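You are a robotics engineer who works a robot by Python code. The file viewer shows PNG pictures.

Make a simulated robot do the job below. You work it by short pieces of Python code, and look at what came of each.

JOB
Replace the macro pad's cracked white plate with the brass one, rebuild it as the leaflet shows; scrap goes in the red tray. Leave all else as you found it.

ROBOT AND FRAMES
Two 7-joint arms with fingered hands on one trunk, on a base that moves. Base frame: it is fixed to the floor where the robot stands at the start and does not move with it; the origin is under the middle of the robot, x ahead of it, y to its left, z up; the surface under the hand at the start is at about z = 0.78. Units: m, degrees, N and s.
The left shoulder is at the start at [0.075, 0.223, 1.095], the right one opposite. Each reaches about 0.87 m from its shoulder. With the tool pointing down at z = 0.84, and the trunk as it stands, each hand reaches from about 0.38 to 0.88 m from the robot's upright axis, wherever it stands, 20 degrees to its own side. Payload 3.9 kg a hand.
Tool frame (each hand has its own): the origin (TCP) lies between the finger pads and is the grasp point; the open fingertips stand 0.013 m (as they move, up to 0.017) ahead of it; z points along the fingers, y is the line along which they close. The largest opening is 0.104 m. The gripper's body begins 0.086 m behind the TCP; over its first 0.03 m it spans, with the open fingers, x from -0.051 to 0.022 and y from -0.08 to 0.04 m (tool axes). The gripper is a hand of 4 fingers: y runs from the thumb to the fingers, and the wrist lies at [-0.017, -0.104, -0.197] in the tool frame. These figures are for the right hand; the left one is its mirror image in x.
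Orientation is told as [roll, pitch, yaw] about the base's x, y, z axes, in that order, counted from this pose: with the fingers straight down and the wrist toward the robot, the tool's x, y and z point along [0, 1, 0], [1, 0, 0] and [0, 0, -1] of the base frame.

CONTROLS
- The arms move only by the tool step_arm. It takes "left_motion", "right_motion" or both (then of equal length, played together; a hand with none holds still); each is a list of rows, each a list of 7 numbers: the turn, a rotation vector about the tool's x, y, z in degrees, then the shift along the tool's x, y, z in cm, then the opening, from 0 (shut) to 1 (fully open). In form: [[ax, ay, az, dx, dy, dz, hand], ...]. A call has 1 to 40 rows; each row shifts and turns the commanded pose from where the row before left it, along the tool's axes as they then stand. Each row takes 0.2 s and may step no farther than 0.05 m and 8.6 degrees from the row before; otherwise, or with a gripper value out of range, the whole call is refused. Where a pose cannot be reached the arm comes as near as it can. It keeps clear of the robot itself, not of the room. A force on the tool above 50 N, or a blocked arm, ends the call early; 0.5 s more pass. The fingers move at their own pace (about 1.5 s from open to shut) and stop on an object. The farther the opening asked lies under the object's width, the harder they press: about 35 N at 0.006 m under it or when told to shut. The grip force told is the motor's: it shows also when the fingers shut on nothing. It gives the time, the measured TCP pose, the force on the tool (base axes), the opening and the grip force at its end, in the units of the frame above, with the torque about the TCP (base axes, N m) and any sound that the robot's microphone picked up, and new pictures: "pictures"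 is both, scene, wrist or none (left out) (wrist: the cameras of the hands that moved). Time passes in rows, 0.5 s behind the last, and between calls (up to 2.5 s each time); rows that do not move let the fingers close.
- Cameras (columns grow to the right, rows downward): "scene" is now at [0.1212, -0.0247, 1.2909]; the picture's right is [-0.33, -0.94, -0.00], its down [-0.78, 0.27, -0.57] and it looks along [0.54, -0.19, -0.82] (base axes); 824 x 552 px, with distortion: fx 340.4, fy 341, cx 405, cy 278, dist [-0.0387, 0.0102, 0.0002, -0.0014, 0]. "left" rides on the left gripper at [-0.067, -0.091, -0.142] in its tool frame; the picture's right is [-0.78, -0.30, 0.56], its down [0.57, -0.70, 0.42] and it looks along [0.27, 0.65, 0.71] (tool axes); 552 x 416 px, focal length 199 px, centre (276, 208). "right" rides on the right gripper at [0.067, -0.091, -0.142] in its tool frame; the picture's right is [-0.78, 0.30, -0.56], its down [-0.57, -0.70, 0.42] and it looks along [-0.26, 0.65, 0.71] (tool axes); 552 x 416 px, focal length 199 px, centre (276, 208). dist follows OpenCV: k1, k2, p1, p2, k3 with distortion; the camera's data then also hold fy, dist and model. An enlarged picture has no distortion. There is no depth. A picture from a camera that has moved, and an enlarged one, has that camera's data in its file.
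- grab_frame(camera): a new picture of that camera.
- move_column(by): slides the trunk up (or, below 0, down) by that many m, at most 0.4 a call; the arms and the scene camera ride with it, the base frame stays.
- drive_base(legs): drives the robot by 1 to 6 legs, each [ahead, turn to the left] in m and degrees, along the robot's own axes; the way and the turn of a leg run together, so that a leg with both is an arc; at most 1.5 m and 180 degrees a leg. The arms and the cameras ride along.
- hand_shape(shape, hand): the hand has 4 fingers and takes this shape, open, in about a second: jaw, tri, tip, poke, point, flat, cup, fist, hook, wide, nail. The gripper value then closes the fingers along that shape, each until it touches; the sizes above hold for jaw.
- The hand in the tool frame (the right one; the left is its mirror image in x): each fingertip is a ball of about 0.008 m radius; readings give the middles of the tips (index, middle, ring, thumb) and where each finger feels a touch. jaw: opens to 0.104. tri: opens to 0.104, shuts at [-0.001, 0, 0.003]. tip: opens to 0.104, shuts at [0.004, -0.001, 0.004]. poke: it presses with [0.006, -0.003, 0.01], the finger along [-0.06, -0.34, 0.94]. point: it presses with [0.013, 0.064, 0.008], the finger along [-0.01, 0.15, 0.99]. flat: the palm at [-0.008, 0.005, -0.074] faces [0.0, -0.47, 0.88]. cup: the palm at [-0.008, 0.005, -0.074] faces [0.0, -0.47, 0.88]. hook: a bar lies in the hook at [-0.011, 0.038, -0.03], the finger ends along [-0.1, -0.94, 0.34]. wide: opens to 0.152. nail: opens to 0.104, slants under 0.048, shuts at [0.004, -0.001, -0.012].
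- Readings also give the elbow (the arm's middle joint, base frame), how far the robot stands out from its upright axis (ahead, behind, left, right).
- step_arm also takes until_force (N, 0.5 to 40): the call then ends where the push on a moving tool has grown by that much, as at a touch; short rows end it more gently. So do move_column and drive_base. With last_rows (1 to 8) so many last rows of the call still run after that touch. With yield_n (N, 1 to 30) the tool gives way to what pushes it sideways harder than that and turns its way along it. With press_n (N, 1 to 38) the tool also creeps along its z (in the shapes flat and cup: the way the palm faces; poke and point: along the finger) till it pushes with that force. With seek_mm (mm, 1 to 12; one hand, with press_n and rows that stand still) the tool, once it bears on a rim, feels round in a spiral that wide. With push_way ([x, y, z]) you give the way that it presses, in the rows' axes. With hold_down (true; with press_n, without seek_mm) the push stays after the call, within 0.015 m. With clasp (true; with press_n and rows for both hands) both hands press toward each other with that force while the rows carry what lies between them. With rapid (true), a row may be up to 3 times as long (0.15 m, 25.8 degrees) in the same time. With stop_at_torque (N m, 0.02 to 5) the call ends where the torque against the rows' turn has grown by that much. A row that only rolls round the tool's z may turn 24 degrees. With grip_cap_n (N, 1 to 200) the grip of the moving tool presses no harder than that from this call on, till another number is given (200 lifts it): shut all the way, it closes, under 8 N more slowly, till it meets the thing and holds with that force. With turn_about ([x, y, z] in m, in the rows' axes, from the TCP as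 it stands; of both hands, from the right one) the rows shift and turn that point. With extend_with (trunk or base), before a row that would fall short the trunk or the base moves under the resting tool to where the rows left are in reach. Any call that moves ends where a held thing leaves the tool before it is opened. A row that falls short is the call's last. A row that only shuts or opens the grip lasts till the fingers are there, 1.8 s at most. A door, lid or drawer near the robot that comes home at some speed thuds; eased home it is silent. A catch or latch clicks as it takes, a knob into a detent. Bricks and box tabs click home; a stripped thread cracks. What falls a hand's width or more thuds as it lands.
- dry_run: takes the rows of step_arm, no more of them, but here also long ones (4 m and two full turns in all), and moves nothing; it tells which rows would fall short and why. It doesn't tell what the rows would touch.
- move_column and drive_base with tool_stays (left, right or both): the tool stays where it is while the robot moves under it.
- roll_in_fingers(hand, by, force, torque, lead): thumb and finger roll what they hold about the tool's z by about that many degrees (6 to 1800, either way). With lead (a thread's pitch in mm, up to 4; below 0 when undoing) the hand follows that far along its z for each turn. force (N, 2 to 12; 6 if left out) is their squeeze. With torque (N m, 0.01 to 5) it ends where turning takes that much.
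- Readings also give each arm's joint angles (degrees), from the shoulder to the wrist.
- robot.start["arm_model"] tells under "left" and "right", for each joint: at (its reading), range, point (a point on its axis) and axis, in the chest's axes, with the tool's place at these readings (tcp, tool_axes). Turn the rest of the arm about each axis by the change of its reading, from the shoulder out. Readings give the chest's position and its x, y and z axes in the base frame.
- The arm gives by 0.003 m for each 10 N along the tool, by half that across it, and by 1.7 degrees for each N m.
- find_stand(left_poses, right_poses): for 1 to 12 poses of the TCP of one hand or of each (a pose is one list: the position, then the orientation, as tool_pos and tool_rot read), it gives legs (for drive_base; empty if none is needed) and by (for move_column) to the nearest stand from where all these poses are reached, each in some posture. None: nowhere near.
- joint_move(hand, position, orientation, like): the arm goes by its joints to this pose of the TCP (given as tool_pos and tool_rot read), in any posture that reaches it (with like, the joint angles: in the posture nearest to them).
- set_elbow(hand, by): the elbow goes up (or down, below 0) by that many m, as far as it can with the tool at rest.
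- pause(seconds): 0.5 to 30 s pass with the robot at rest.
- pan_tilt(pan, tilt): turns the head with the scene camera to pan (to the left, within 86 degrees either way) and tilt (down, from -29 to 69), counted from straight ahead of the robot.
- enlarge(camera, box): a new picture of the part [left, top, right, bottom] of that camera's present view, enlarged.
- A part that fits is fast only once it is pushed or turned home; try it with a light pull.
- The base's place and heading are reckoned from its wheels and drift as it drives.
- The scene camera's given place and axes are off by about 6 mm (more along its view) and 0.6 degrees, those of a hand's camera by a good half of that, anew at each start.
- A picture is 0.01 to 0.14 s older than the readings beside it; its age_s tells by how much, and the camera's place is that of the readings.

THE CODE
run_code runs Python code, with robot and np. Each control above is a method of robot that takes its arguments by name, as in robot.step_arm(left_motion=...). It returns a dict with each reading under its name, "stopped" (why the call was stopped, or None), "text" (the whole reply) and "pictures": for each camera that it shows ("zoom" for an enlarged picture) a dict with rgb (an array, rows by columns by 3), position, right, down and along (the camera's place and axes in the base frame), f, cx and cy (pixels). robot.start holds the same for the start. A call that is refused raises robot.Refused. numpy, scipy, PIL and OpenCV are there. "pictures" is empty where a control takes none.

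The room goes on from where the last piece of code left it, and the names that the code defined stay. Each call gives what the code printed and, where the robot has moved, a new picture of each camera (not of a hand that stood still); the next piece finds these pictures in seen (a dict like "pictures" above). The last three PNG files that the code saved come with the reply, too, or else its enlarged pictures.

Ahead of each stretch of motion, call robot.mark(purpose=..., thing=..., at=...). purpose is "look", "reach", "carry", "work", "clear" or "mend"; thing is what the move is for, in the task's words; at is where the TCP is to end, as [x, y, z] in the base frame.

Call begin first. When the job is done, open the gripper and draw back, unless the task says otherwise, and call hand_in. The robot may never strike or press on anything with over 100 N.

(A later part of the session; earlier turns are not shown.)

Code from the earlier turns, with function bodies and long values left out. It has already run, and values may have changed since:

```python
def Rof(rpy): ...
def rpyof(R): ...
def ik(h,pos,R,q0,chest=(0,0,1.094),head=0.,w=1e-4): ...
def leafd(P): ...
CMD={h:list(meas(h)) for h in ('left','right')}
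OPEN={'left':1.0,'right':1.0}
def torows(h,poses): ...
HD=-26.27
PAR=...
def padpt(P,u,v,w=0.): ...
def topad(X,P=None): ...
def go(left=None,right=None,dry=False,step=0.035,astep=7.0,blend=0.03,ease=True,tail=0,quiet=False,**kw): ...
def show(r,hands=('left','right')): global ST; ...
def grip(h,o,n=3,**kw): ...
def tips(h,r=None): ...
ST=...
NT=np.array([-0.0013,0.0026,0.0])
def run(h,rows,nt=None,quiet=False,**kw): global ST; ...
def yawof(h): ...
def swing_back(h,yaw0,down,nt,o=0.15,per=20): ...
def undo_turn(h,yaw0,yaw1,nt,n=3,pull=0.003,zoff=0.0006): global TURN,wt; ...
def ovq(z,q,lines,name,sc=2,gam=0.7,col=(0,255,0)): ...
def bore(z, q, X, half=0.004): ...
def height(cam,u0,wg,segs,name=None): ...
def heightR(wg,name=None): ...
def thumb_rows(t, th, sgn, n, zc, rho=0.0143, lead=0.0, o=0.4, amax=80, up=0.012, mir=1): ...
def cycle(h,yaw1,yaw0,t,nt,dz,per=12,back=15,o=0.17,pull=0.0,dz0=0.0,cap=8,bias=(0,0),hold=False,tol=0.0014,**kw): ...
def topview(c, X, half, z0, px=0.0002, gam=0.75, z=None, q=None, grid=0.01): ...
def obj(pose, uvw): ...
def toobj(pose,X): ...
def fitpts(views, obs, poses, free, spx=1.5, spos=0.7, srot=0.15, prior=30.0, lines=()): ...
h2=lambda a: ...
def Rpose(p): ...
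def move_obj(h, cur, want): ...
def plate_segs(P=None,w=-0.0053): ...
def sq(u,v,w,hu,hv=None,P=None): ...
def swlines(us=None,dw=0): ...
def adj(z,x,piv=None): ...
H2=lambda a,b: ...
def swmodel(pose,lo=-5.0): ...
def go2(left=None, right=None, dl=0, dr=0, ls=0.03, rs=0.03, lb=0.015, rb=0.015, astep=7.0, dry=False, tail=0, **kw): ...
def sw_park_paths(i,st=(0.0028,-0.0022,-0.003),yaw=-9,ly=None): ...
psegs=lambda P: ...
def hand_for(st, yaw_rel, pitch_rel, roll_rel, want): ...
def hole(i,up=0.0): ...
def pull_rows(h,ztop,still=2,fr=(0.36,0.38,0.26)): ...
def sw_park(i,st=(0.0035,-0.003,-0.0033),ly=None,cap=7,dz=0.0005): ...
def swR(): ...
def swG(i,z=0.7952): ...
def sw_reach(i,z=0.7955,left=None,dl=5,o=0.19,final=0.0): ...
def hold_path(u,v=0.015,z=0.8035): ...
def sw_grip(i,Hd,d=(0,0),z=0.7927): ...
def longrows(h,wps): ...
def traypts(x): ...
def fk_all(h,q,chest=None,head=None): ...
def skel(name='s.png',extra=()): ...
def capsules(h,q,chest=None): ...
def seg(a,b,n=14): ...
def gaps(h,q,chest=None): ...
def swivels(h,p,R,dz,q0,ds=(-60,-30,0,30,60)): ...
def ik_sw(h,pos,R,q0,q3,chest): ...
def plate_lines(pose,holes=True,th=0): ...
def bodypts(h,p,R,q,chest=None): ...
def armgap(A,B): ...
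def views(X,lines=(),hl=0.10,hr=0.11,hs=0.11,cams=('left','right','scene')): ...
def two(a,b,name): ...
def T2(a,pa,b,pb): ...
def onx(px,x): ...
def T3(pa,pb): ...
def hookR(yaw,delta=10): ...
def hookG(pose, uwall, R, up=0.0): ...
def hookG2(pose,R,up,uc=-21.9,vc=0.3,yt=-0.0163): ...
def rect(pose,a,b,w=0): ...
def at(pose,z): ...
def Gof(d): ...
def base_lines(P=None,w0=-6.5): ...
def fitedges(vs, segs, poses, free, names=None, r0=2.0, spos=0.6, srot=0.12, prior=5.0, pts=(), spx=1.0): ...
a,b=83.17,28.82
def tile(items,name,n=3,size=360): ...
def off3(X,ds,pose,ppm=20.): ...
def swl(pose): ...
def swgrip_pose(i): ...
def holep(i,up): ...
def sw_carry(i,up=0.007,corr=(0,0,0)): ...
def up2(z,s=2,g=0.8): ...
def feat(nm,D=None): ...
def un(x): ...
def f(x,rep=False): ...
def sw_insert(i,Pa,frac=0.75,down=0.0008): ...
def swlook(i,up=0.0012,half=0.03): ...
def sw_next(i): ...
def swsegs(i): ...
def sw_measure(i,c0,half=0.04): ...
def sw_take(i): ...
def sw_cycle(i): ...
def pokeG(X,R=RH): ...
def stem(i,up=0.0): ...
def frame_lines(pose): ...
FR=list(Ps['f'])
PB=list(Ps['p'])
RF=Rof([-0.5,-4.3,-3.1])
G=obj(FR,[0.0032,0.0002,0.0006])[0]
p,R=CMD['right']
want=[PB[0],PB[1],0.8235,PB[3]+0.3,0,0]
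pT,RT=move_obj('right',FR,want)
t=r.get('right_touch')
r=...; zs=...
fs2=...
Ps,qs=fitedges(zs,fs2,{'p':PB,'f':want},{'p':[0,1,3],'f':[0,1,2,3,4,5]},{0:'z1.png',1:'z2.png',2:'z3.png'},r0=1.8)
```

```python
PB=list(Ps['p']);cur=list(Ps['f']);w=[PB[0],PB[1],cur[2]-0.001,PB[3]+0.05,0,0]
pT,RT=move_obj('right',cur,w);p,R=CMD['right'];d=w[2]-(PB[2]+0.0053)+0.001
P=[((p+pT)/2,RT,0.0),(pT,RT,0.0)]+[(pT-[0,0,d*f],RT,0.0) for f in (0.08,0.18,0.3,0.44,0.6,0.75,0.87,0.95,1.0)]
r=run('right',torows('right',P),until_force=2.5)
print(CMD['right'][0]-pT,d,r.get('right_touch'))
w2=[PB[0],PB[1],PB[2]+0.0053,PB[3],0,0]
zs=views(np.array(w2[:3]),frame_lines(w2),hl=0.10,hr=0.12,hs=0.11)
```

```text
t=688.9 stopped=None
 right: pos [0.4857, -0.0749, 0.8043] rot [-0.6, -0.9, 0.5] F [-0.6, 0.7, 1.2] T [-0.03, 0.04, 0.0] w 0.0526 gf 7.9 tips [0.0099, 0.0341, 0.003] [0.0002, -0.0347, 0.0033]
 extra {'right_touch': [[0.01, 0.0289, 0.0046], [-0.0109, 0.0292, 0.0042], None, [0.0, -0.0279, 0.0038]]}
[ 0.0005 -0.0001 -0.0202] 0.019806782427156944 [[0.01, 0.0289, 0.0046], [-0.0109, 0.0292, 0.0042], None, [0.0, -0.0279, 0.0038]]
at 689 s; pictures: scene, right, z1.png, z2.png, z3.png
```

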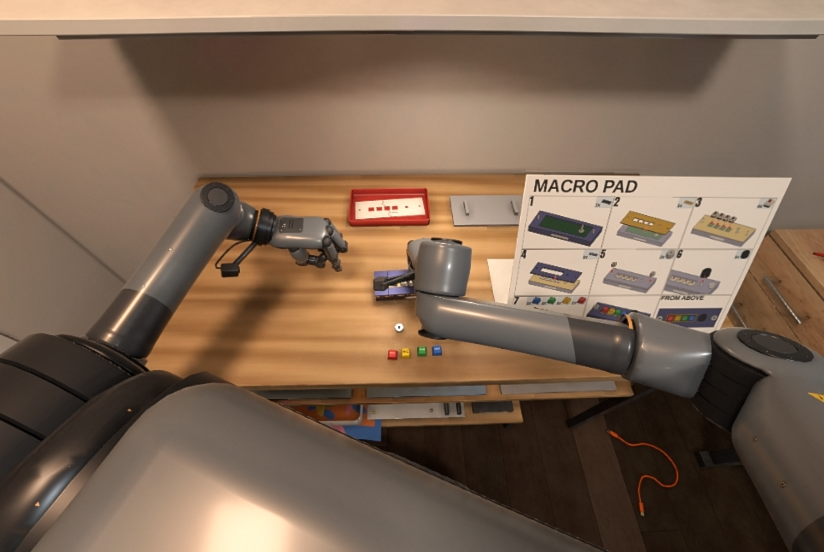

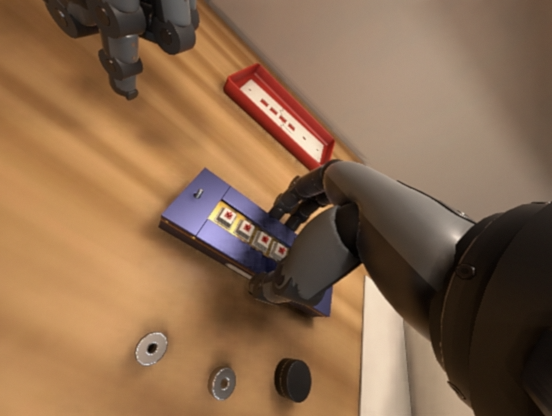

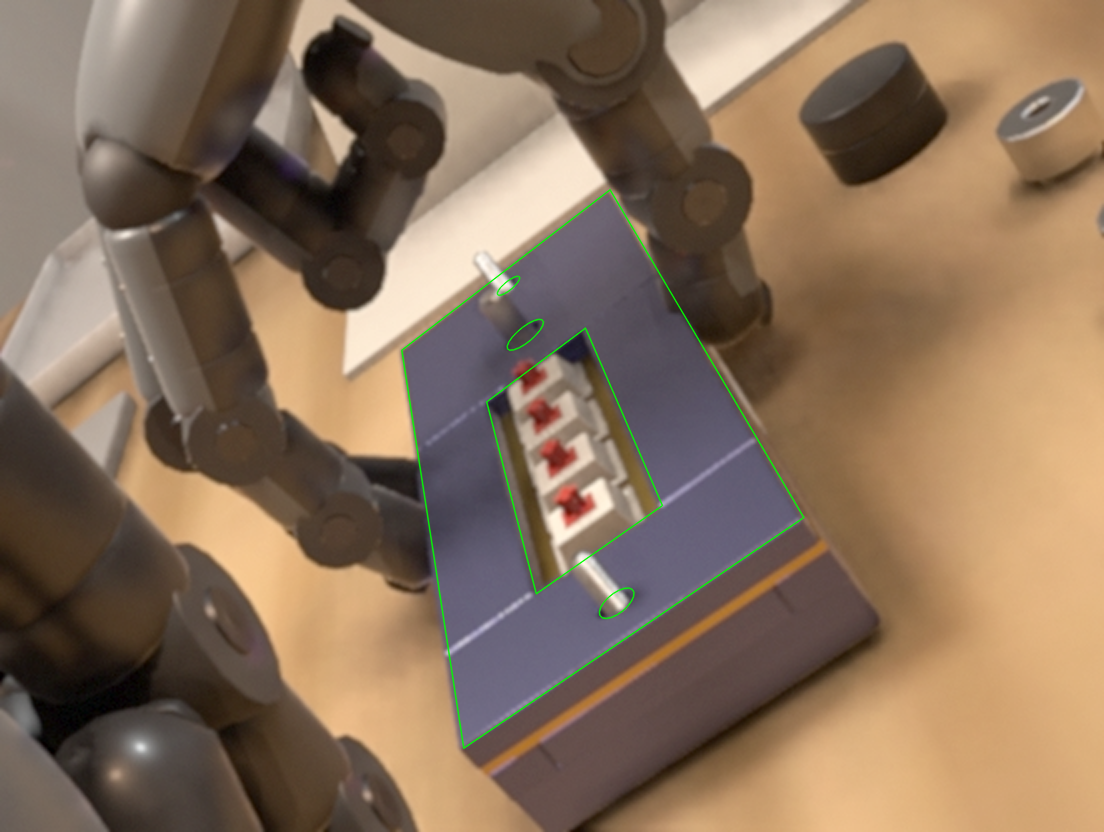

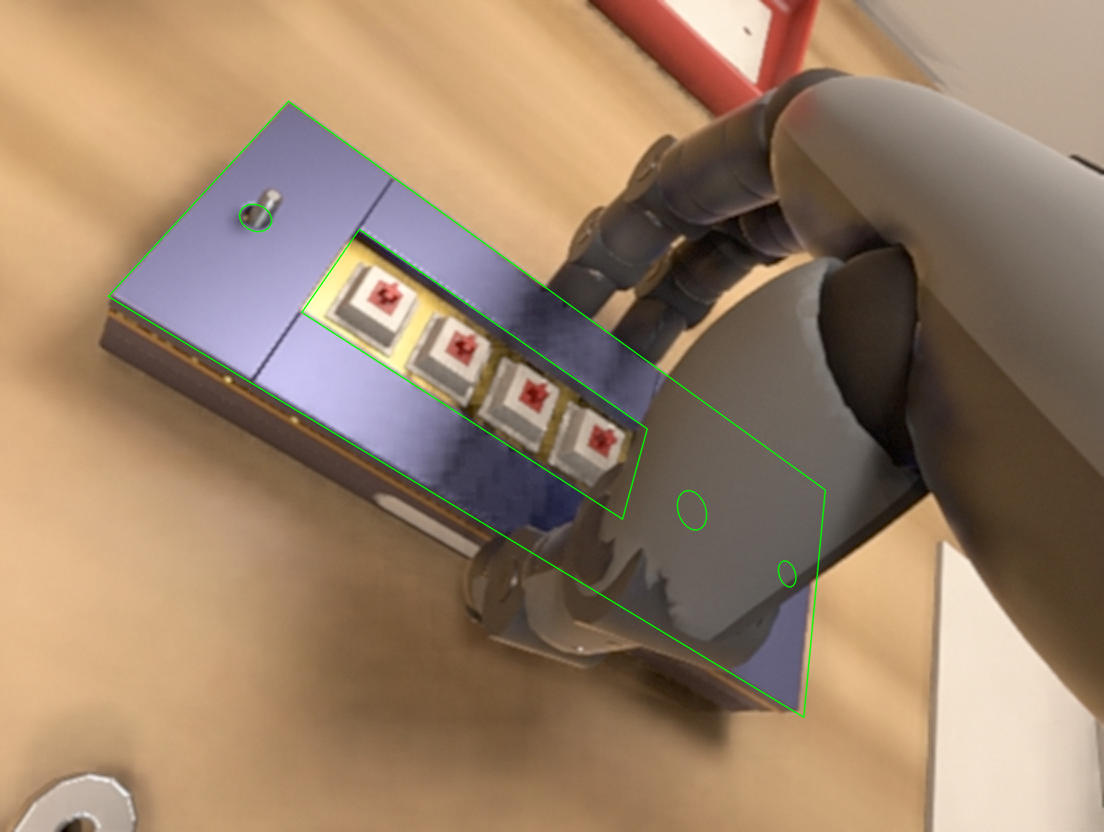

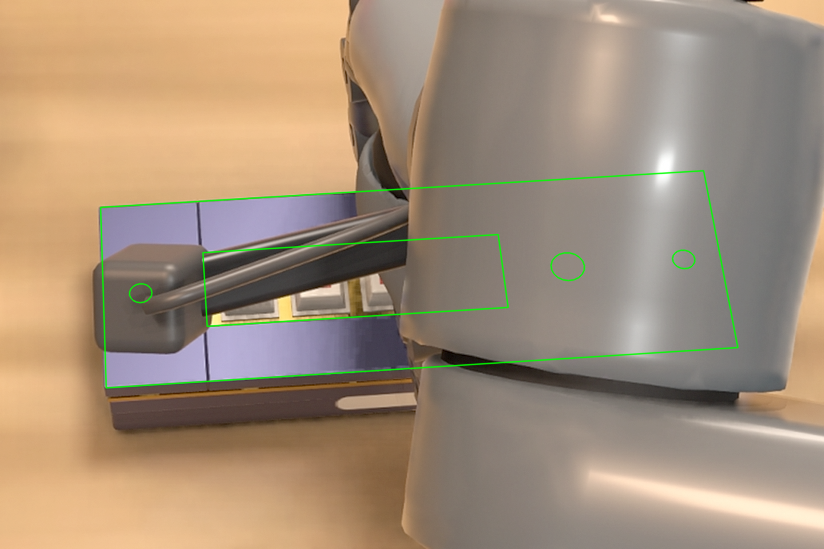

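```python
def ring(X,r,n=24): t=np.linspace(0,2*np.pi,n+1);return np.asarray(X)+np.c_[r*np.cos(t),r*np.sin(t),0*t]
NL=np.array([0.3913,-0.0312,0.792]);NR=np.array([0.3908,-0.0806,0.792]);KN=np.array([0.4061,-0.1373,0.7973])
zn=views(np.array([0.395,-0.082,0.79]),[ring(NL,0.008),ring(NR,0.008),ring(KN,0.0122)],hl=0.06,hr=0.085,hs=0.075)
```

```text
at 689 s; pictures: z1.png, z2.png, z3.png
```

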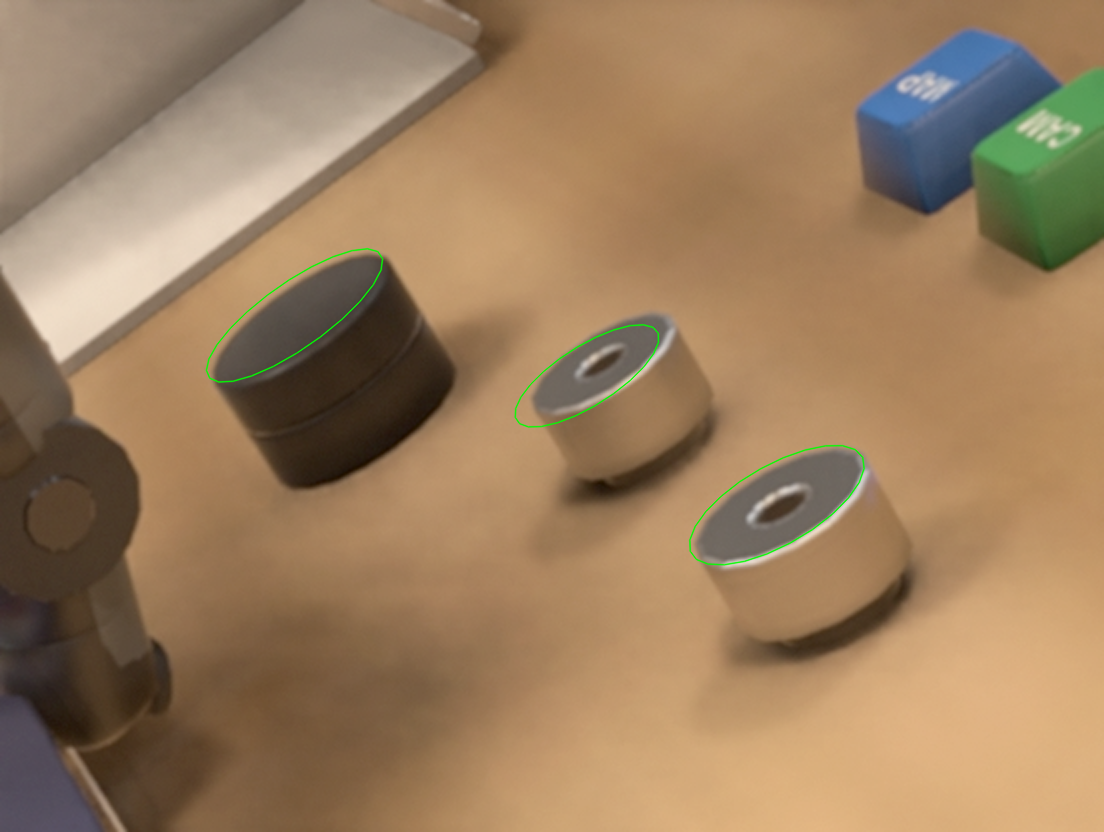

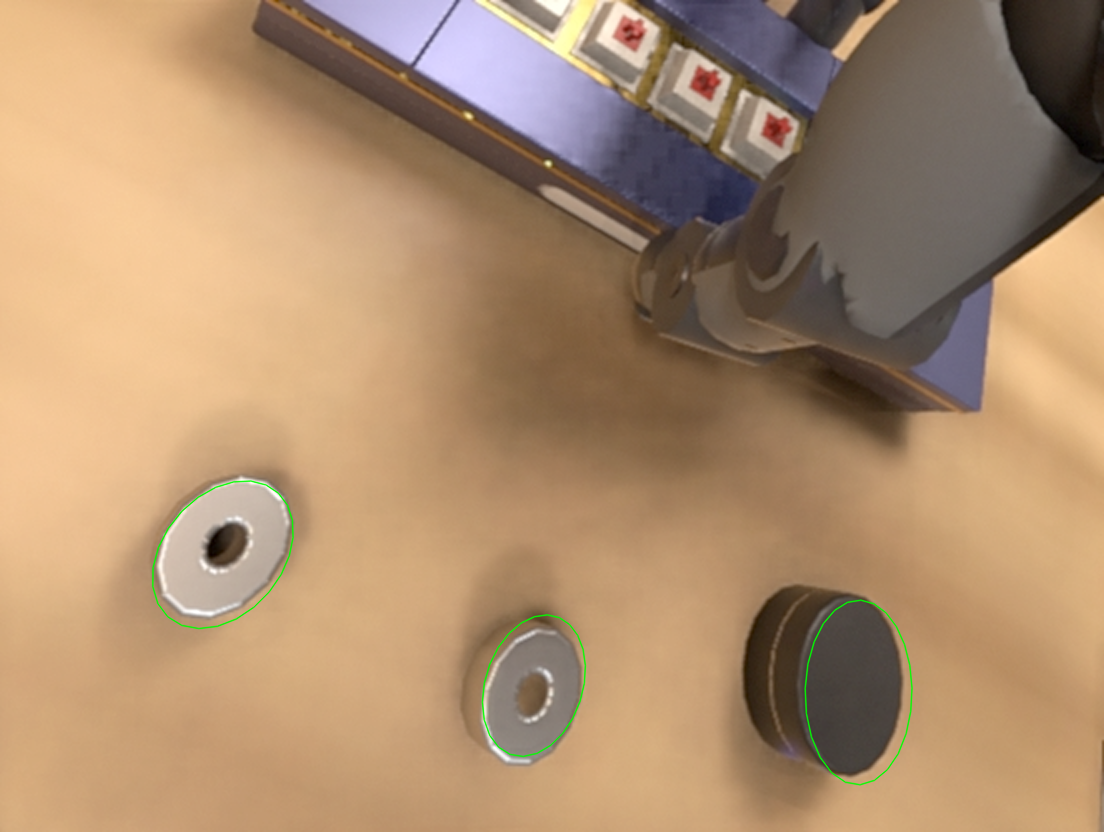

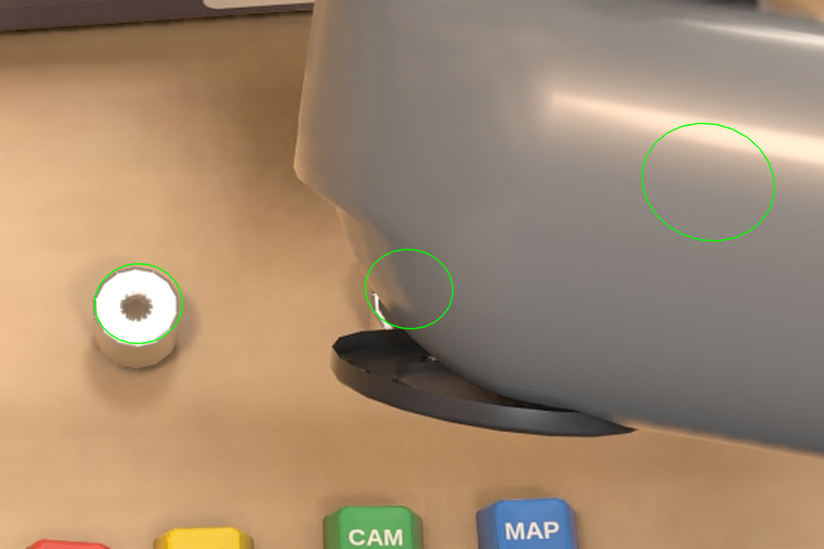

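```python
Ps,qs=fitpts(zn,[(0,'L',(0,0,0),H2(778,505)),(1,'L',(0,0,0),H2(226,545)),(2,'L',(0,0,0),(136,306)),(0,'R',(0,0,0),H2(601,362)),(1,'R',(0,0,0),H2(534,695)),(0,'K',(0,0,0),H2(301,321)),(1,'K',(0,0,0),H2(853,686))],
 {'L':[*NL,0,0,0],'R':[*NR,0,0,0],'K':[*KN,0,0,0]},{k:[0,1,2] for k in 'LRK'})
NL,NR,KN=[Ps[k][:3].copy() for k in 'LRK']
PAR.update(cx=PB[0],cy=PB[1],yaw=PB[3])
ch=np.array(ST['chest position'])
def sweep(h,X,yaws,q0,q3=None):
    nt=NT*([1,1,1] if h=='right' else [-1,1,1]);q=np.array(q0,float)
    for y in yaws:
        R=Rof([0,0,y]);p=X-R@nt
        q,e=ik(h,p,R,q,ch,HD) if q3 is None else ik_sw(h,p,R,q,q3,ch)
        B=bodypts(h,p,R,q,ch);print(' ',h,y,q.round(0),round(e,3),'leaf',round(min(float(leafd(np.array([x])))-r_ for x,r_,k in B),3),'elbow',fk_all(h,q,ch)[0][3].round(2))
ql=np.array(ST['left_joint angles']);qr=np.array(ST['right_joint angles'])
SL=padpt(PAR,-0.0732,0,0.014);SR=padpt(PAR,0.0732,0,0.014)
print('left hand, left nut');sweep('left',SL,range(-90,61,25),ql);sweep('left',SL,range(-90,-191,-25),ql)
print('left hand, right nut');sweep('left',SR,range(-90,61,25),ql);sweep('left',SR,range(-90,-191,-25),ql)
print('right hand, left nut');sweep('right',SL,range(0,121,30),qr);sweep('right',SL,range(0,-121,-30),qr)
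print('right hand, right nut');sweep('right',SR,range(0,61,15),qr);sweep('right',SR,range(0,-121,-30),qr)
```

```text
L [391.36 -30.78 791.78   0.     0.     0.  ] sd [0.46, 0.56, 0.81]
R [388.97 -81.03 791.86   0.     0.     0.  ] sd [0.5, 1.03, 1.03]
K [ 405.75 -136.91  795.94    0.      0.      0.  ] sd [0.55, 1.64, 1.21]
 rms px 0.27 bad [] lines []
 cams [[0.17, 0.04, -0.22, 0.01, -0.0, -0.02], [-0.48, 0.02, 0.07, -0.01, 0.0, 0.02], [0.32, -0.06, 0.15, 0.0, -0.0, -0.0]]
left hand, left nut
  left -90 [ -5.  42.  -8. 126.  64. -76. -35.] 0.0 leaf 0.185 elbow [0.24 0.34 0.96]
  left -65 [-11.  34.  -9. 132.  40. -73. -12.] 0.0 leaf 0.192 elbow [0.19 0.33 0.93]
  left -40 [-15.  23. -15. 134.  13. -75.  10.] 0.0 leaf 0.203 elbow [0.15 0.29 0.91]
  left -15 [-15.  13. -21. 131. -12. -81.  31.] 0.0 leaf 0.176 elbow [0.13 0.24 0.89]
  left 10 [-12.   5. -24. 124. -31. -90.  52.] 0.0 leaf 0.125 elbow [0.12 0.2  0.89]
  left 35 [  -6.   -4.  -23.  115.  -43. -101.   70.] 0.0 leaf 0.09 elbow [0.13 0.15 0.89]
  left 60 [   1.  -11.  -18.  105.  -51. -112.   87.] 0.0 leaf 0.08 elbow [0.15 0.1  0.89]
  left -90 [ -5.  42.  -8. 126.  64. -76. -35.] 0.0 leaf 0.185 elbow [0.24 0.34 0.96]
  left -115 [  4.  44.  -9. 117.  79. -87. -57.] 0.0 leaf 0.188 elbow [0.28 0.33 0.97]
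  left -140 [  14.   44.  -15.  109.   86. -100.  -76.] 0.0 leaf 0.181 elbow [0.32 0.3  0.98]
  left -165 [  23.   43.  -22.  103.   88. -111.  -94.] 0.0 leaf 0.181 elbow [0.35 0.27 0.99]
  left -190 [  33.   47.  -36.  100.   92. -115. -112.] 0.0 leaf 0.154 elbow [0.39 0.26 1.02]
left hand, right nut
  left -90 [ 13.  25. -23. 114.  47. -79. -25.] 0.0 leaf 0.06 elbow [0.29 0.22 0.92]
  left -65 [  7.  18. -26. 118.  23. -77.  -3.] 0.0 leaf 0.071 elbow [0.24 0.21 0.9 ]
  left -40 [  3.  10. -30. 117.  -2. -79.  20.] 0.0 leaf 0.079 elbow [0.2  0.18 0.89]
  left -15 [  3.   2. -33. 111. -22. -86.  42.] 0.0 leaf 0.06 elbow [0.19 0.15 0.89]
  left 10 [  6.  -5. -33. 102. -36. -95.  63.] 0.0 leaf 0.023 elbow [0.18 0.11 0.89]
  left 35 [  12.  -13.  -29.   91.  -44. -106.   83.] 0.0 leaf -0.019 elbow [0.18 0.06 0.91]
  left 60 [  19.  -21.  -19.   79.  -49. -115.  102.] 0.0 leaf -0.006 elbow [0.19 0.02 0.93]
  left -90 [ 13.  25. -23. 114.  47. -79. -25.] 0.0 leaf 0.06 elbow [0.29 0.22 0.92]
  left -115 [ 21.  26. -22. 105.  64. -88. -48.] 0.0 leaf 0.057 elbow [0.32 0.21 0.94]
  left -140 [ 30.  26. -25.  94.  74. -98. -70.] 0.0 leaf 0.056 elbow [0.35 0.18 0.96]
  left -165 [  39.   24.  -30.   84.   79. -109.  -90.] 0.0 leaf 0.051 elbow [0.38 0.15 0.99]
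  left -190 [  48.   24.  -41.   77.   84. -115. -110.] 0.0 leaf 0.022 elbow [0.4  0.12 1.02]
right hand, left nut
  right 0 [ 63.   9. -87.  94.  23. -74.  82.] 0.0 leaf 0.14 elbow [ 0.21 -0.32  1.04]
  right 30 [ 68.  17. -88.  97.  36. -51.  54.] 0.0 leaf 0.127 elbow [ 0.21 -0.35  1.07]
  right 60 [ 71.  18. -85.  92.  67. -42.   5.] 0.0 leaf 0.095 elbow [ 0.22 -0.36  1.09]
  right 90 [ 68.   9. -72.  76.  92. -59. -46.] 0.0 leaf 0.086 elbow [ 0.23 -0.32  1.07]
  right 120 [ 73.  -6. -66.  49. 101. -81. -84.] 0.0 leaf 0.084 elbow [ 0.24 -0.24  1.09]
  right 0 [ 63.   9. -87.  94.  23. -74.  82.] 0.0 leaf 0.14 elbow [ 0.21 -0.32  1.04]
  right -30 [ 60.  -3. -84.  84.  21. -94. 103.] 0.0 leaf 0.143 elbow [ 0.21 -0.26  1.02]
  right -60 [  59.  -16.  -79.   66.   23. -107.  122.] 0.0 leaf 0.16 elbow [ 0.21 -0.19  1.02]
  right -90 [  88.  -23.  -95.   50.   75. -101.  155.] 0.023 leaf 0.187 elbow [ 0.24 -0.14  1.12]
  right -120 [  88.  -23.  -90.   42.   86. -102.  172.] 0.17 leaf 0.185 elbow [ 0.24 -0.14  1.12]
right hand, right nut
  right 0 [ 60.  33. -84. 107.  25. -64.  74.] 0.0 leaf 0.033 elbow [ 0.15 -0.42  1.06]
  right 15 [ 62.  36. -86. 107.  32. -52.  60.] 0.0 leaf 0.02 elbow [ 0.15 -0.44  1.08]
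  right 30 [ 67.  39. -89. 106.  44. -41.  42.] 0.0 leaf 0.005 elbow [ 0.15 -0.44  1.11]
  right 45 [ 72.  39. -91. 103.  63. -34.  17.] 0.0 leaf -0.011 elbow [ 0.16 -0.44  1.13]
  right 60 [ 71.  37. -84.  98.  85. -38. -15.] 0.0 leaf -0.028 elbow [ 0.17 -0.44  1.12]
  right 0 [ 60.  33. -84. 107.  25. -64.  74.] 0.0 leaf 0.033 elbow [ 0.15 -0.42  1.06]
  right -30 [ 57.  22. -82. 101.  21. -87.  98.] 0.0 leaf 0.05 elbow [ 0.17 -0.38  1.04]
  right -60 [  56.   10.  -77.   89.   23. -106.  118.] 0.0 leaf 0.052 elbow [ 0.19 -0.32  1.02]
  right -90 [  64.    1.  -77.   75.   41. -115.  145.] 0.0 leaf 0.051 elbow [ 0.22 -0.28  1.04]
  right -120 [  74.   -5.  -79.   57.   66. -115.  169.] 0.0 leaf 0.06 elbow [ 0.24 -0.24  1.08]
at 689 s; pictures: none, as the robot has not moved
```

```python
NTL=NT*[-1,1,1]
RW2=(np.array([0.275,-0.255,0.835]),Rof([0,3,5]))
p,R=CMD['right']
Wr=[(p+[0,0,0.001],R,0.66),(p+[0,0,0.03],R,0.66),(np.array([0.34,-0.13,0.85]),Rof([0,2,3]),0.3),(np.array([0.285,-0.20,0.845]),RW2[1],0.3),(RW2[0],RW2[1],0.3)]
RP=Rof([0,0,-35]);GP=NL-RP@NTL;GP[2]=0.793
Wl=[(np.array([0.45,0.04,0.845]),Rof([0,-8,-55]),0.5),(GP+[0,0,0.03],RP,0.28),(GP+[0,0,0.008],RP,0.26),(GP,RP,0.26)]
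PS,r=go2(left=Wl,right=Wr,dl=7,ls=0.025,rs=0.028,lb=0.012,rb=0.02,dry=True)
q1,q2=ql.copy(),qr.copy()
for k in range(0,len(PS['left']),2):
    q1,e1=ik('left',*PS['left'][k][:2],q1,ch,HD);q2,e2=ik('right',*PS['right'][k][:2],q2,ch,HD);B=bodypts('right',*PS['right'][k][:2],q2,ch)
    print(k,PS['right'][k][0].round(3),q2.round(0),round(e2,3),'leaf',round(min(float(leafd(np.array([x])))-r_ for x,r_,k_ in B),3),armgap(bodypts('left',*PS['left'][k][:2],q1,ch),B))
BR=bodypts('right',*RW2,q2,ch)
for X,y in ((SL,20),(SR,-5),(SR,-30),(NR,-35)):
    R_=Rof([0,0,y]);q1,e=ik('left',X-R_@NTL,R_,ql,ch,HD);print(y,q1.round(0),armgap(bodypts('left',X-R_@NTL,R_,q1,ch),BR))
```

```text
19 left hand would fall short: row 14, 15, 16 (row 14: the arm would meet the robot's body; short by 0.003 m and 1.0 degrees; another posture of the arm reaches the last pose; with extend_with the robot looks for a place from which the rows are in reach)
0 [ 0.486 -0.075  0.803] [ 60.  21. -87. 100.  21. -67.  79.] 0.0 leaf 0.101 (0.093, 'idx', 'idx')
2 [ 0.486 -0.075  0.804] [ 60.  21. -87. 100.  21. -67.  79.] 0.0 leaf 0.101 (0.093, 'idx', 'idx')
4 [ 0.486 -0.075  0.804] [ 60.  21. -87. 101.  21. -67.  79.] 0.0 leaf 0.101 (0.093, 'idx', 'idx')
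6 [ 0.458 -0.085  0.836] [ 60.  27. -85. 111.  23. -72.  78.] 0.0 leaf 0.09 (0.103, 'idx', 'idx')
8 [ 0.407 -0.105  0.842] [ 58.  35. -86. 122.  21. -75.  79.] 0.0 leaf 0.076 (0.11, 'idx', 'idx')
10 [ 0.357 -0.124  0.848] [ 55.  43. -88. 133.  19. -76.  80.] 0.0 leaf 0.06 (0.122, 'idx', 'idx')
12 [ 0.317 -0.159  0.848] [ 52.  54. -89. 141.  16. -73.  78.] 0.0 leaf 0.051 (0.149, 'idx', 'idx')
14 [ 0.286 -0.204  0.844] [  6.  45. -54. 144.   9. -80.  40.] 0.0 leaf 0.054 (0.142, 'cam', 'cam')
16 [ 0.276 -0.247  0.836] [ -6.  41. -41. 144.  12. -77.  26.] 0.0 leaf 0.048 (0.121, 'cam', 'cam')
18 [ 0.275 -0.255  0.835] [ -7.  42. -39. 144.  13. -76.  25.] 0.0 leaf 0.048 (0.133, 'cam', 'cam')
20 [ -8.   7. -27. 122. -32. -97.  63.] (0.143, 'cam', 'idx')
-5 [  5.   2. -35. 109. -26. -90.  53.] (0.053, 'cam', 'palm')
-30 [  1.   2. -29. 115. -13. -81.  24.] (0.076, 'cam', 'idx')
-35 [-26.  -0. -35. 130. -21. -72.  12.] (0.092, 'cam', 'cam')
at 689 s; pictures: scene
```

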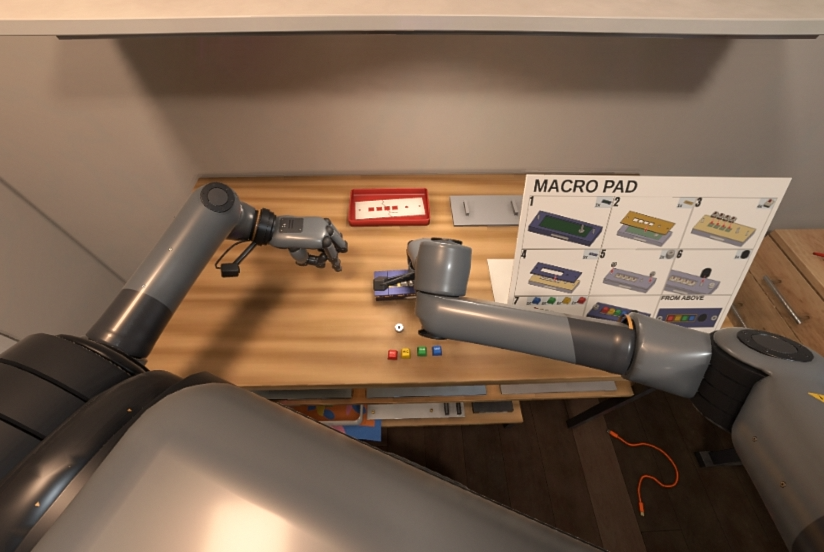

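```python
def dryp(h,poses):
    r=robot.dry_run(**{h+'_motion':torows(h,[(p_,R_,0.3) for p_,R_ in poses])});return r['text'].split('\n')[0][:230]
def nutpose(X,y,z=None):
    R_=Rof([0,0,y]);G=np.array(X)-R_@NTL
    if z is not None: G[2]=z
    return G,R_
for y in (-60,-80,-100):
    print(y,'L',dryp('left',[nutpose(NL,y,0.83),nutpose(NL,y,0.793)]))
    print(y,'R',dryp('left',[nutpose(NR,y,0.83),nutpose(NR,y,0.793)]))
print('left stud',dryp('left',[nutpose(SL,y) for y in list(range(-80,41,10))]))
print('left stud',dryp('left',[nutpose(SL,y) for y in list(range(-80,-191,-10))]))
print('right stud',dryp('left',[nutpose(SR,y) for y in list(range(-80,21,10))]))
print('right stud',dryp('left',[nutpose(SR,y) for y in list(range(-80,-191,-10))]))
```

```text
-60 L every row is in reach
-60 R left hand would fall short: row 1, 2 (row 1: the arm would meet the other arm; short by 0.015 m and 3.0 degrees; the last pose is in reach with the trunk moved by 0.1 m; with extend_with the robot looks for a place from which the 
-80 L every row is in reach
-80 R left hand would fall short: row 1, 2 (row 1: the arm would meet the other arm; short by 0.006 m and 1.0 degrees; the last pose is in reach with the trunk moved by 0.1 m; with extend_with the robot looks for a place from which the 
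-100 L every row is in reach
-100 R left hand would fall short: row 2 (row 2: the arm would meet the other arm; short by 0.018 m and 0.0 degrees; the last pose is in reach with the trunk moved by 0.1 m; with extend_with the robot looks for a place from which the row
left stud left hand would fall short: row 8, 9, 10, 11, 12, 13 (row 8: the arm would meet the other arm; short by 0.001 m and 7.0 degrees; the last pose is in reach with the trunk moved by -0.1 m; with extend_with the robot looks for a plac
left stud every row is in reach
right stud left hand would fall short: row 1, 2, 3, 4, 5, 6, 7, 8, 9, 10, 11 (row 1: the arm would meet the other arm; short by 0.016 m and 2.0 degrees; the last pose is in reach with the trunk moved by -0.1 m; with extend_with the robot loo
right stud left hand would fall short: row 1, 2 (row 1: the arm would meet the other arm; short by 0.016 m and 2.0 degrees; another posture of the arm reaches the last pose; with extend_with the robot looks for a place from which the rows ar
at 689 s; pictures: scene
```

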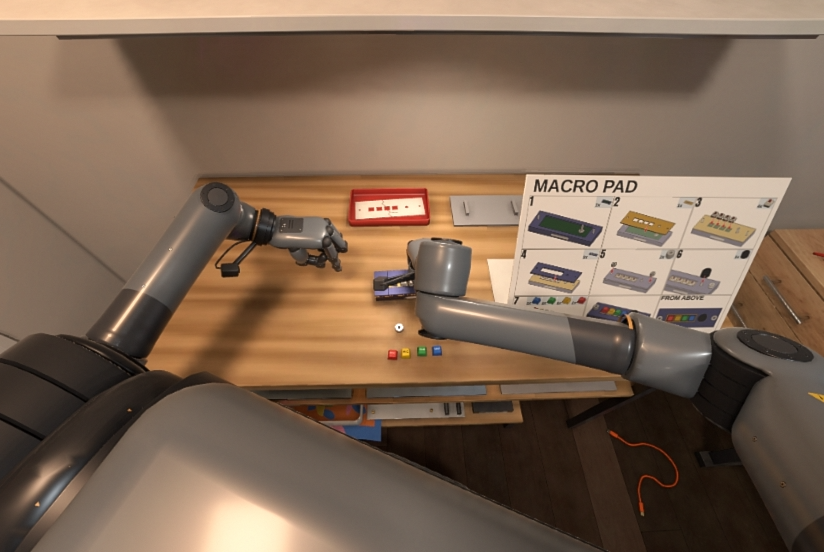

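```python
RW2=(np.array([0.275,-0.25,0.83]),Rof([0,3,5]))
p,R=CMD['right']
robot.mark(purpose='clear',thing='blue top frame',at=RW2[0].tolist())
r=run('right',torows('right',[(p,R,0.66),(p+[0,0,0.0005],R,0.66),(p+[0,0,0.003],R,0.66)]),quiet=True);print(r.get('right_touch'))
p,R=CMD['right']
Wr=[(p+[0,0,0.03],R,0.66),(np.array([0.34,-0.13,0.85]),Rof([0,2,3]),0.4),(np.array([0.285,-0.20,0.842]),RW2[1],0.3),(RW2[0],RW2[1],0.3)]
r=go(right=Wr,step=0.026,blend=0.02);print(r['right_joint angles'],r['right_elbow'])
for y in (-60,-80):
    print(y,'L',dryp('left',[nutpose(NL,y,0.83),nutpose(NL,y,0.793)]))
    print(y,'R',dryp('left',[nutpose(NR,y,0.83),nutpose(NR,y,0.793)]))
print('left stud',dryp('left',[nutpose(SL,y) for y in list(range(-80,41,10))]))
print('right stud',dryp('left',[nutpose(SR,y) for y in list(range(-80,21,10))]))
print('right stud',dryp('left',[nutpose(SR,y) for y in list(range(-80,-191,-10))]))
FT=[PB[0],PB[1],PB[2]+0.0053,PB[3],0,0]
zs=views(np.array(FT[:3]),frame_lines(FT),hl=0.10,hr=0.11,hs=0.10)
```

```text
t=690.6 stop=None F=[0.5, -0.4, -0.6] T=[-0.01, 0.0, 0.02] w=0.0693 gf=0.1 yaw=0.4 
None
t=694.2 stopped=None
 right: pos [0.2747, -0.2499, 0.8301] rot [0.0, 3.0, 4.9] F [-0.6, -0.6, -0.3] T [0.0, -0.03, 0.02] w 0.0311 gf 0.0 tips [0.0091, 0.0228, 0.0036] [-0.0001, -0.0237, 0.0024]
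  right cmd-aim [-0.2  0.2 -0.2] cam-cmd [-1.5 -1.4  0.9] read-cmd [-0.1 -0.1  0.3] rot cam-cmd [-0.05  0.13 -0.03]
[-5.1, 44.6, -41.7, 143.6, 12.9, -74.8, 28.5] [-0.1361, -0.3977, 0.9525]
-60 L every row is in reach
-60 R every row is in reach
-80 L every row is in reach
-80 R every row is in reach
left stud every row is in reach
right stud every row is in reach
right stud every row is in reach
at 694 s; pictures: scene, right, z1.png, z2.png, z3.png
```

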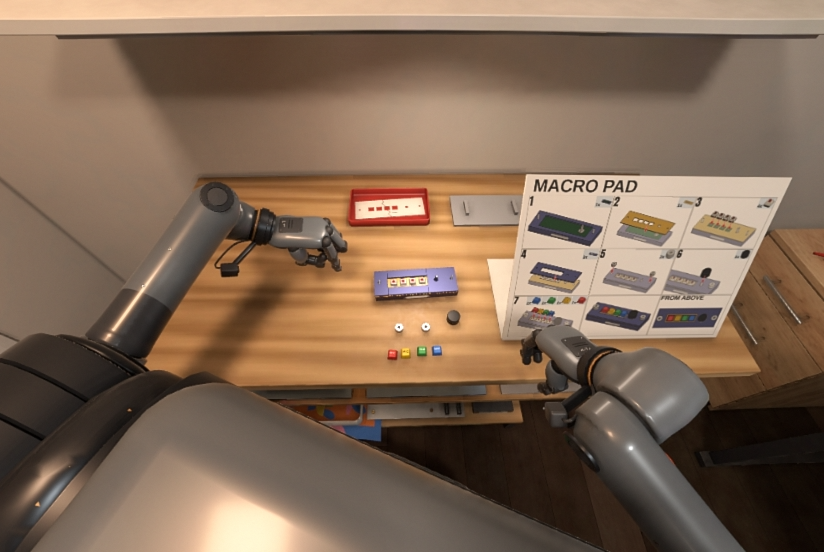

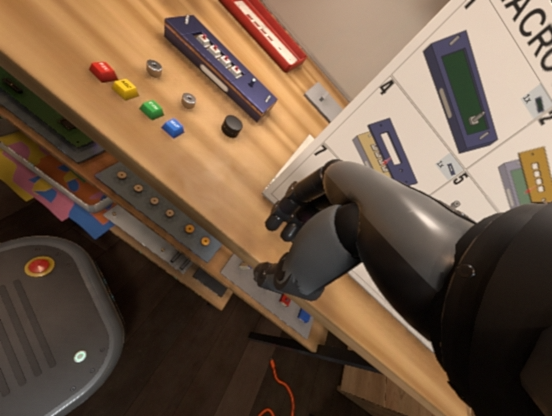

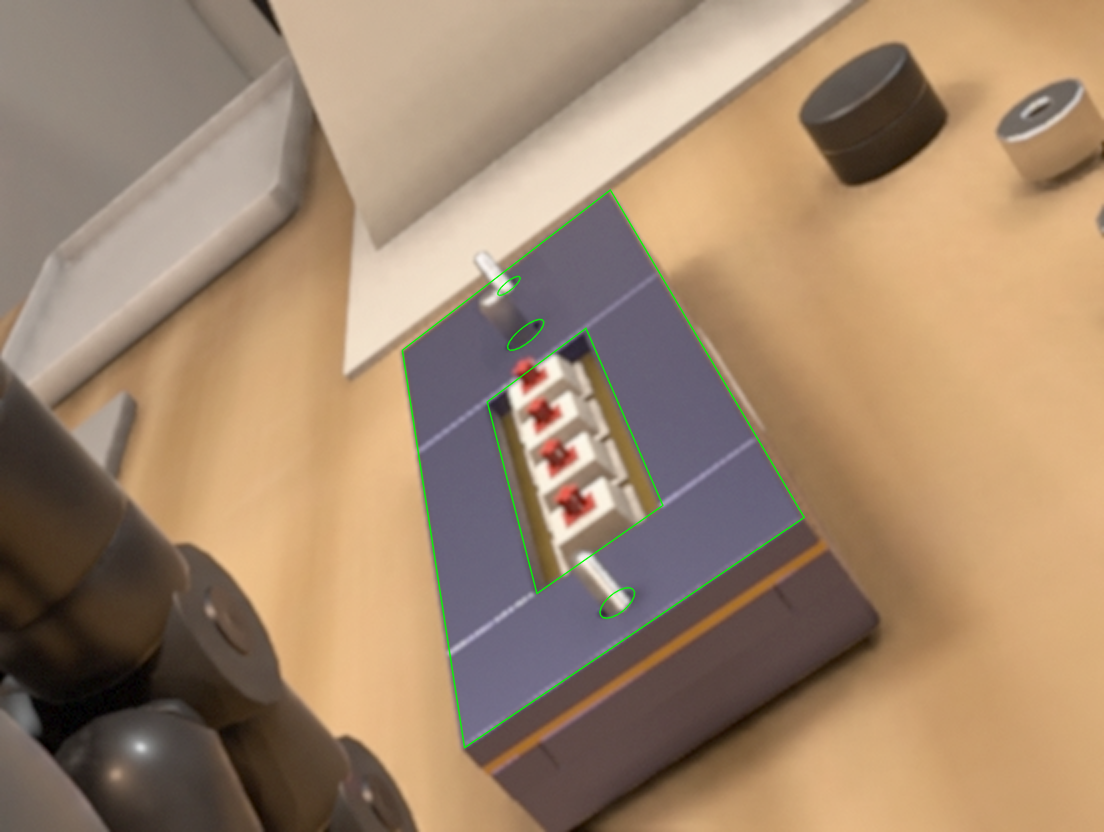

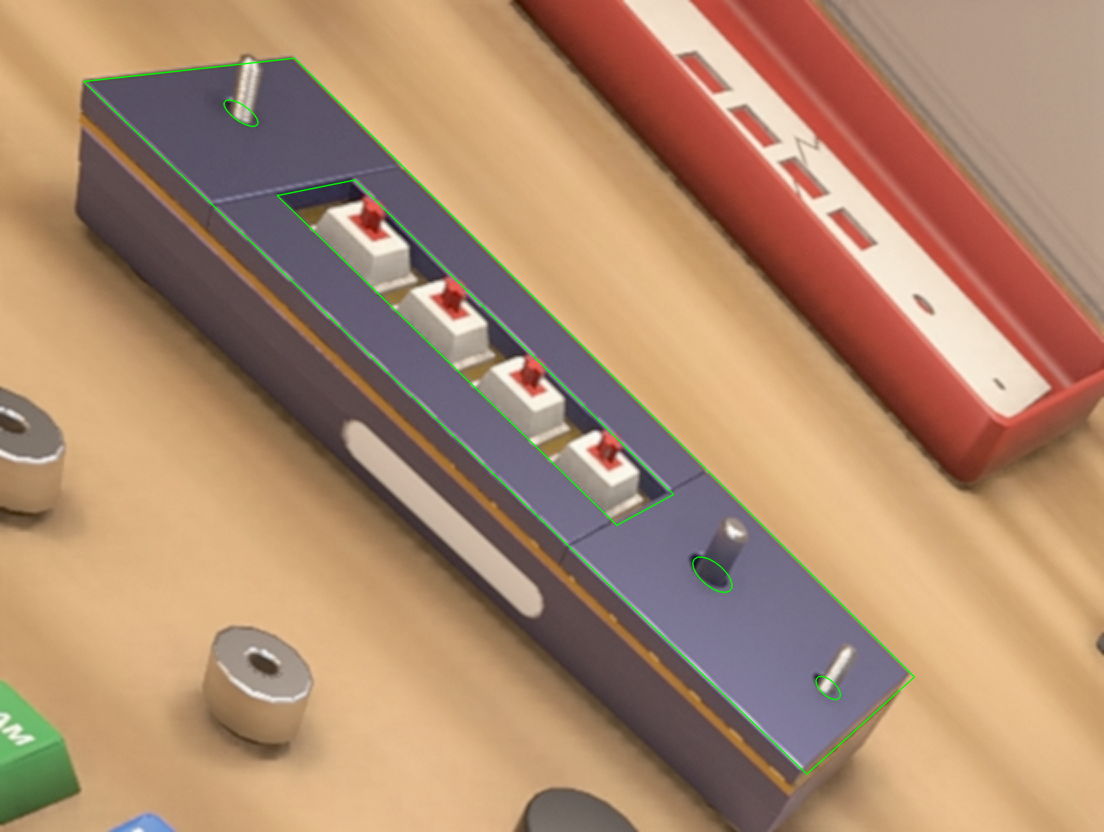

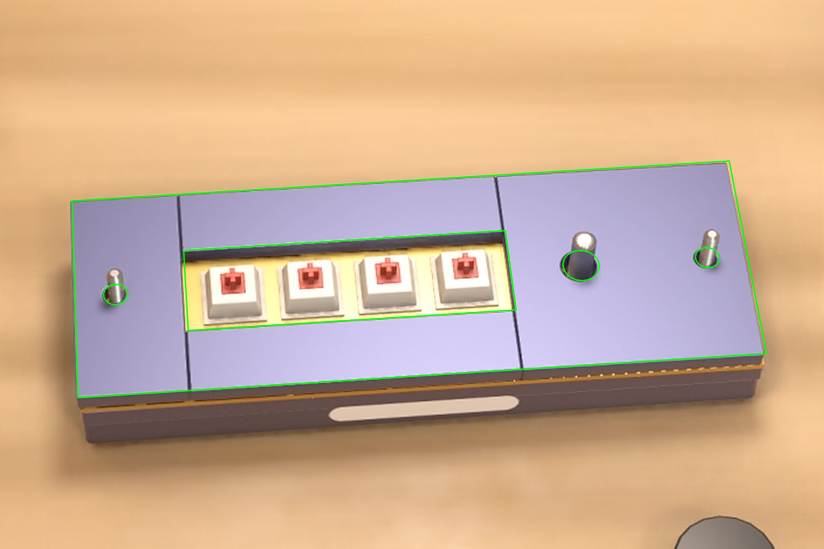

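```python
z0=lambda X:[*X,0,0,0]
Ps,qs=fitpts(zs,[(0,'L',(0,0,0),H2(583,557)),(1,'L',(0,0,0),H2(249,58)),(2,'L',(0,0,0),(114,273)),(0,'R',(0,0,0),H2(481,256)),(1,'R',(0,0,0),H2(848,648)),(2,'R',(0,0,0),(712,234)),(0,'S',(0,0,0),H2(493,300)),(1,'S',(0,0,0),H2(735,526)),(2,'S',(0,0,0),(584,238))],
 {'L':z0(padpt(PAR,-0.0732,0,0.009)),'R':z0(padpt(PAR,0.0732,0,0.009)),'S':z0(padpt(PAR,0.0417,0,0.0105))},{k:[0,1,2] for k in 'LRS'})
STL,STR,SHF=[Ps[k][:3].copy() for k in 'LRS'];print([topad(x).round(1) for x in (STL,STR,SHF)])
GP,RP=nutpose(NL,-65,0.793)
robot.mark(purpose='reach',thing='left thumb nut',at=GP.round(4).tolist())
r=robot.hand_shape(shape='tri',hand='left');OPEN['left']=1.0;show(r,('left',))
Wl=[(np.array([0.455,0.045,0.842]),Rof([0,-10,-76]),0.45),(GP+[0,0,0.032],RP,0.27),(GP+[0,0,0.008],RP,0.25),(GP,RP,0.25)]
r=go(left=Wl,step=0.02,blend=0.012,tail=1)
print(r['left_fingertips'],((tips('left')-NL)*1000).round(1),r.get('left_touch'))
zs=views(NL,[ring(NL,0.0077)],hl=0.04,hr=0.04,hs=0.04)
```

```text
L [484.64   2.81 813.53   0.     0.     0.  ] sd [0.63, 0.57, 0.65]
R [ 486.17 -143.25  813.59    0.      0.      0.  ] sd [0.79, 0.61, 0.8]
S [ 486.33 -111.74  814.69    0.      0.      0.  ] sd [0.74, 0.59, 0.75]
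 rms px 0.39 bad [] lines []
 cams [[0.11, 0.01, 0.12, -0.02, -0.0, -0.02], [-0.02, -0.31, 0.09, 0.02, 0.0, 0.0], [-0.1, 0.31, -0.21, 0.0, -0.0, 0.02]]
[array([-73.3,  -0.3,   9.6]), array([72.8,  0.5,  9.7]), array([41.3,  0.8, 10.8])]
t=695.1 stopped=None
 left: pos [0.5146, 0.0854, 0.833] rot [-0.1, -24.2, -88.2] F [-0.2, -0.4, -0.3] T [0.0, -0.02, -0.01] w 0.0941 gf 0.1 tips [-0.0119, 0.055, 0.0033] [0.0006, -0.0578, 0.0014]
t=697.8 stopped=None
 left: pos [0.3899, -0.0292, 0.7938] rot [0.0, 0.0, -64.8] F [-1.1, 0.1, 1.8] T [0.04, 0.08, -0.01] w 0.0257 gf 0.1 tips [-0.0086, 0.0206, 0.0044] [0.0002, -0.022, 0.003]
 extra {'left_touch': [None, None, None, [-0.0025, -0.0252, 0.0124]]}
  left cmd-aim [ 0.  -0.4  0.3] cam-cmd [2.6 0.5 0.1] read-cmd [0.8 0.1 0.5] rot cam-cmd [ 0.05 -0.06  0.15]
[[-0.0086, 0.0206, 0.0044], [0.0104, 0.0204, 0.0043], [0.0296, -0.0072, -0.0544], [0.0002, -0.022, 0.003]] [[ -0.5 -20.7  -2.7]
 [ 16.6 -12.5  -2.6]
 [ 22.3  20.7  56.1]
 [-10.6  21.6  -1.3]] [None, None, None, [-0.0025, -0.0252, 0.0124]]
at 698 s; pictures: scene, left, z1.png, z2.png, z3.png
```

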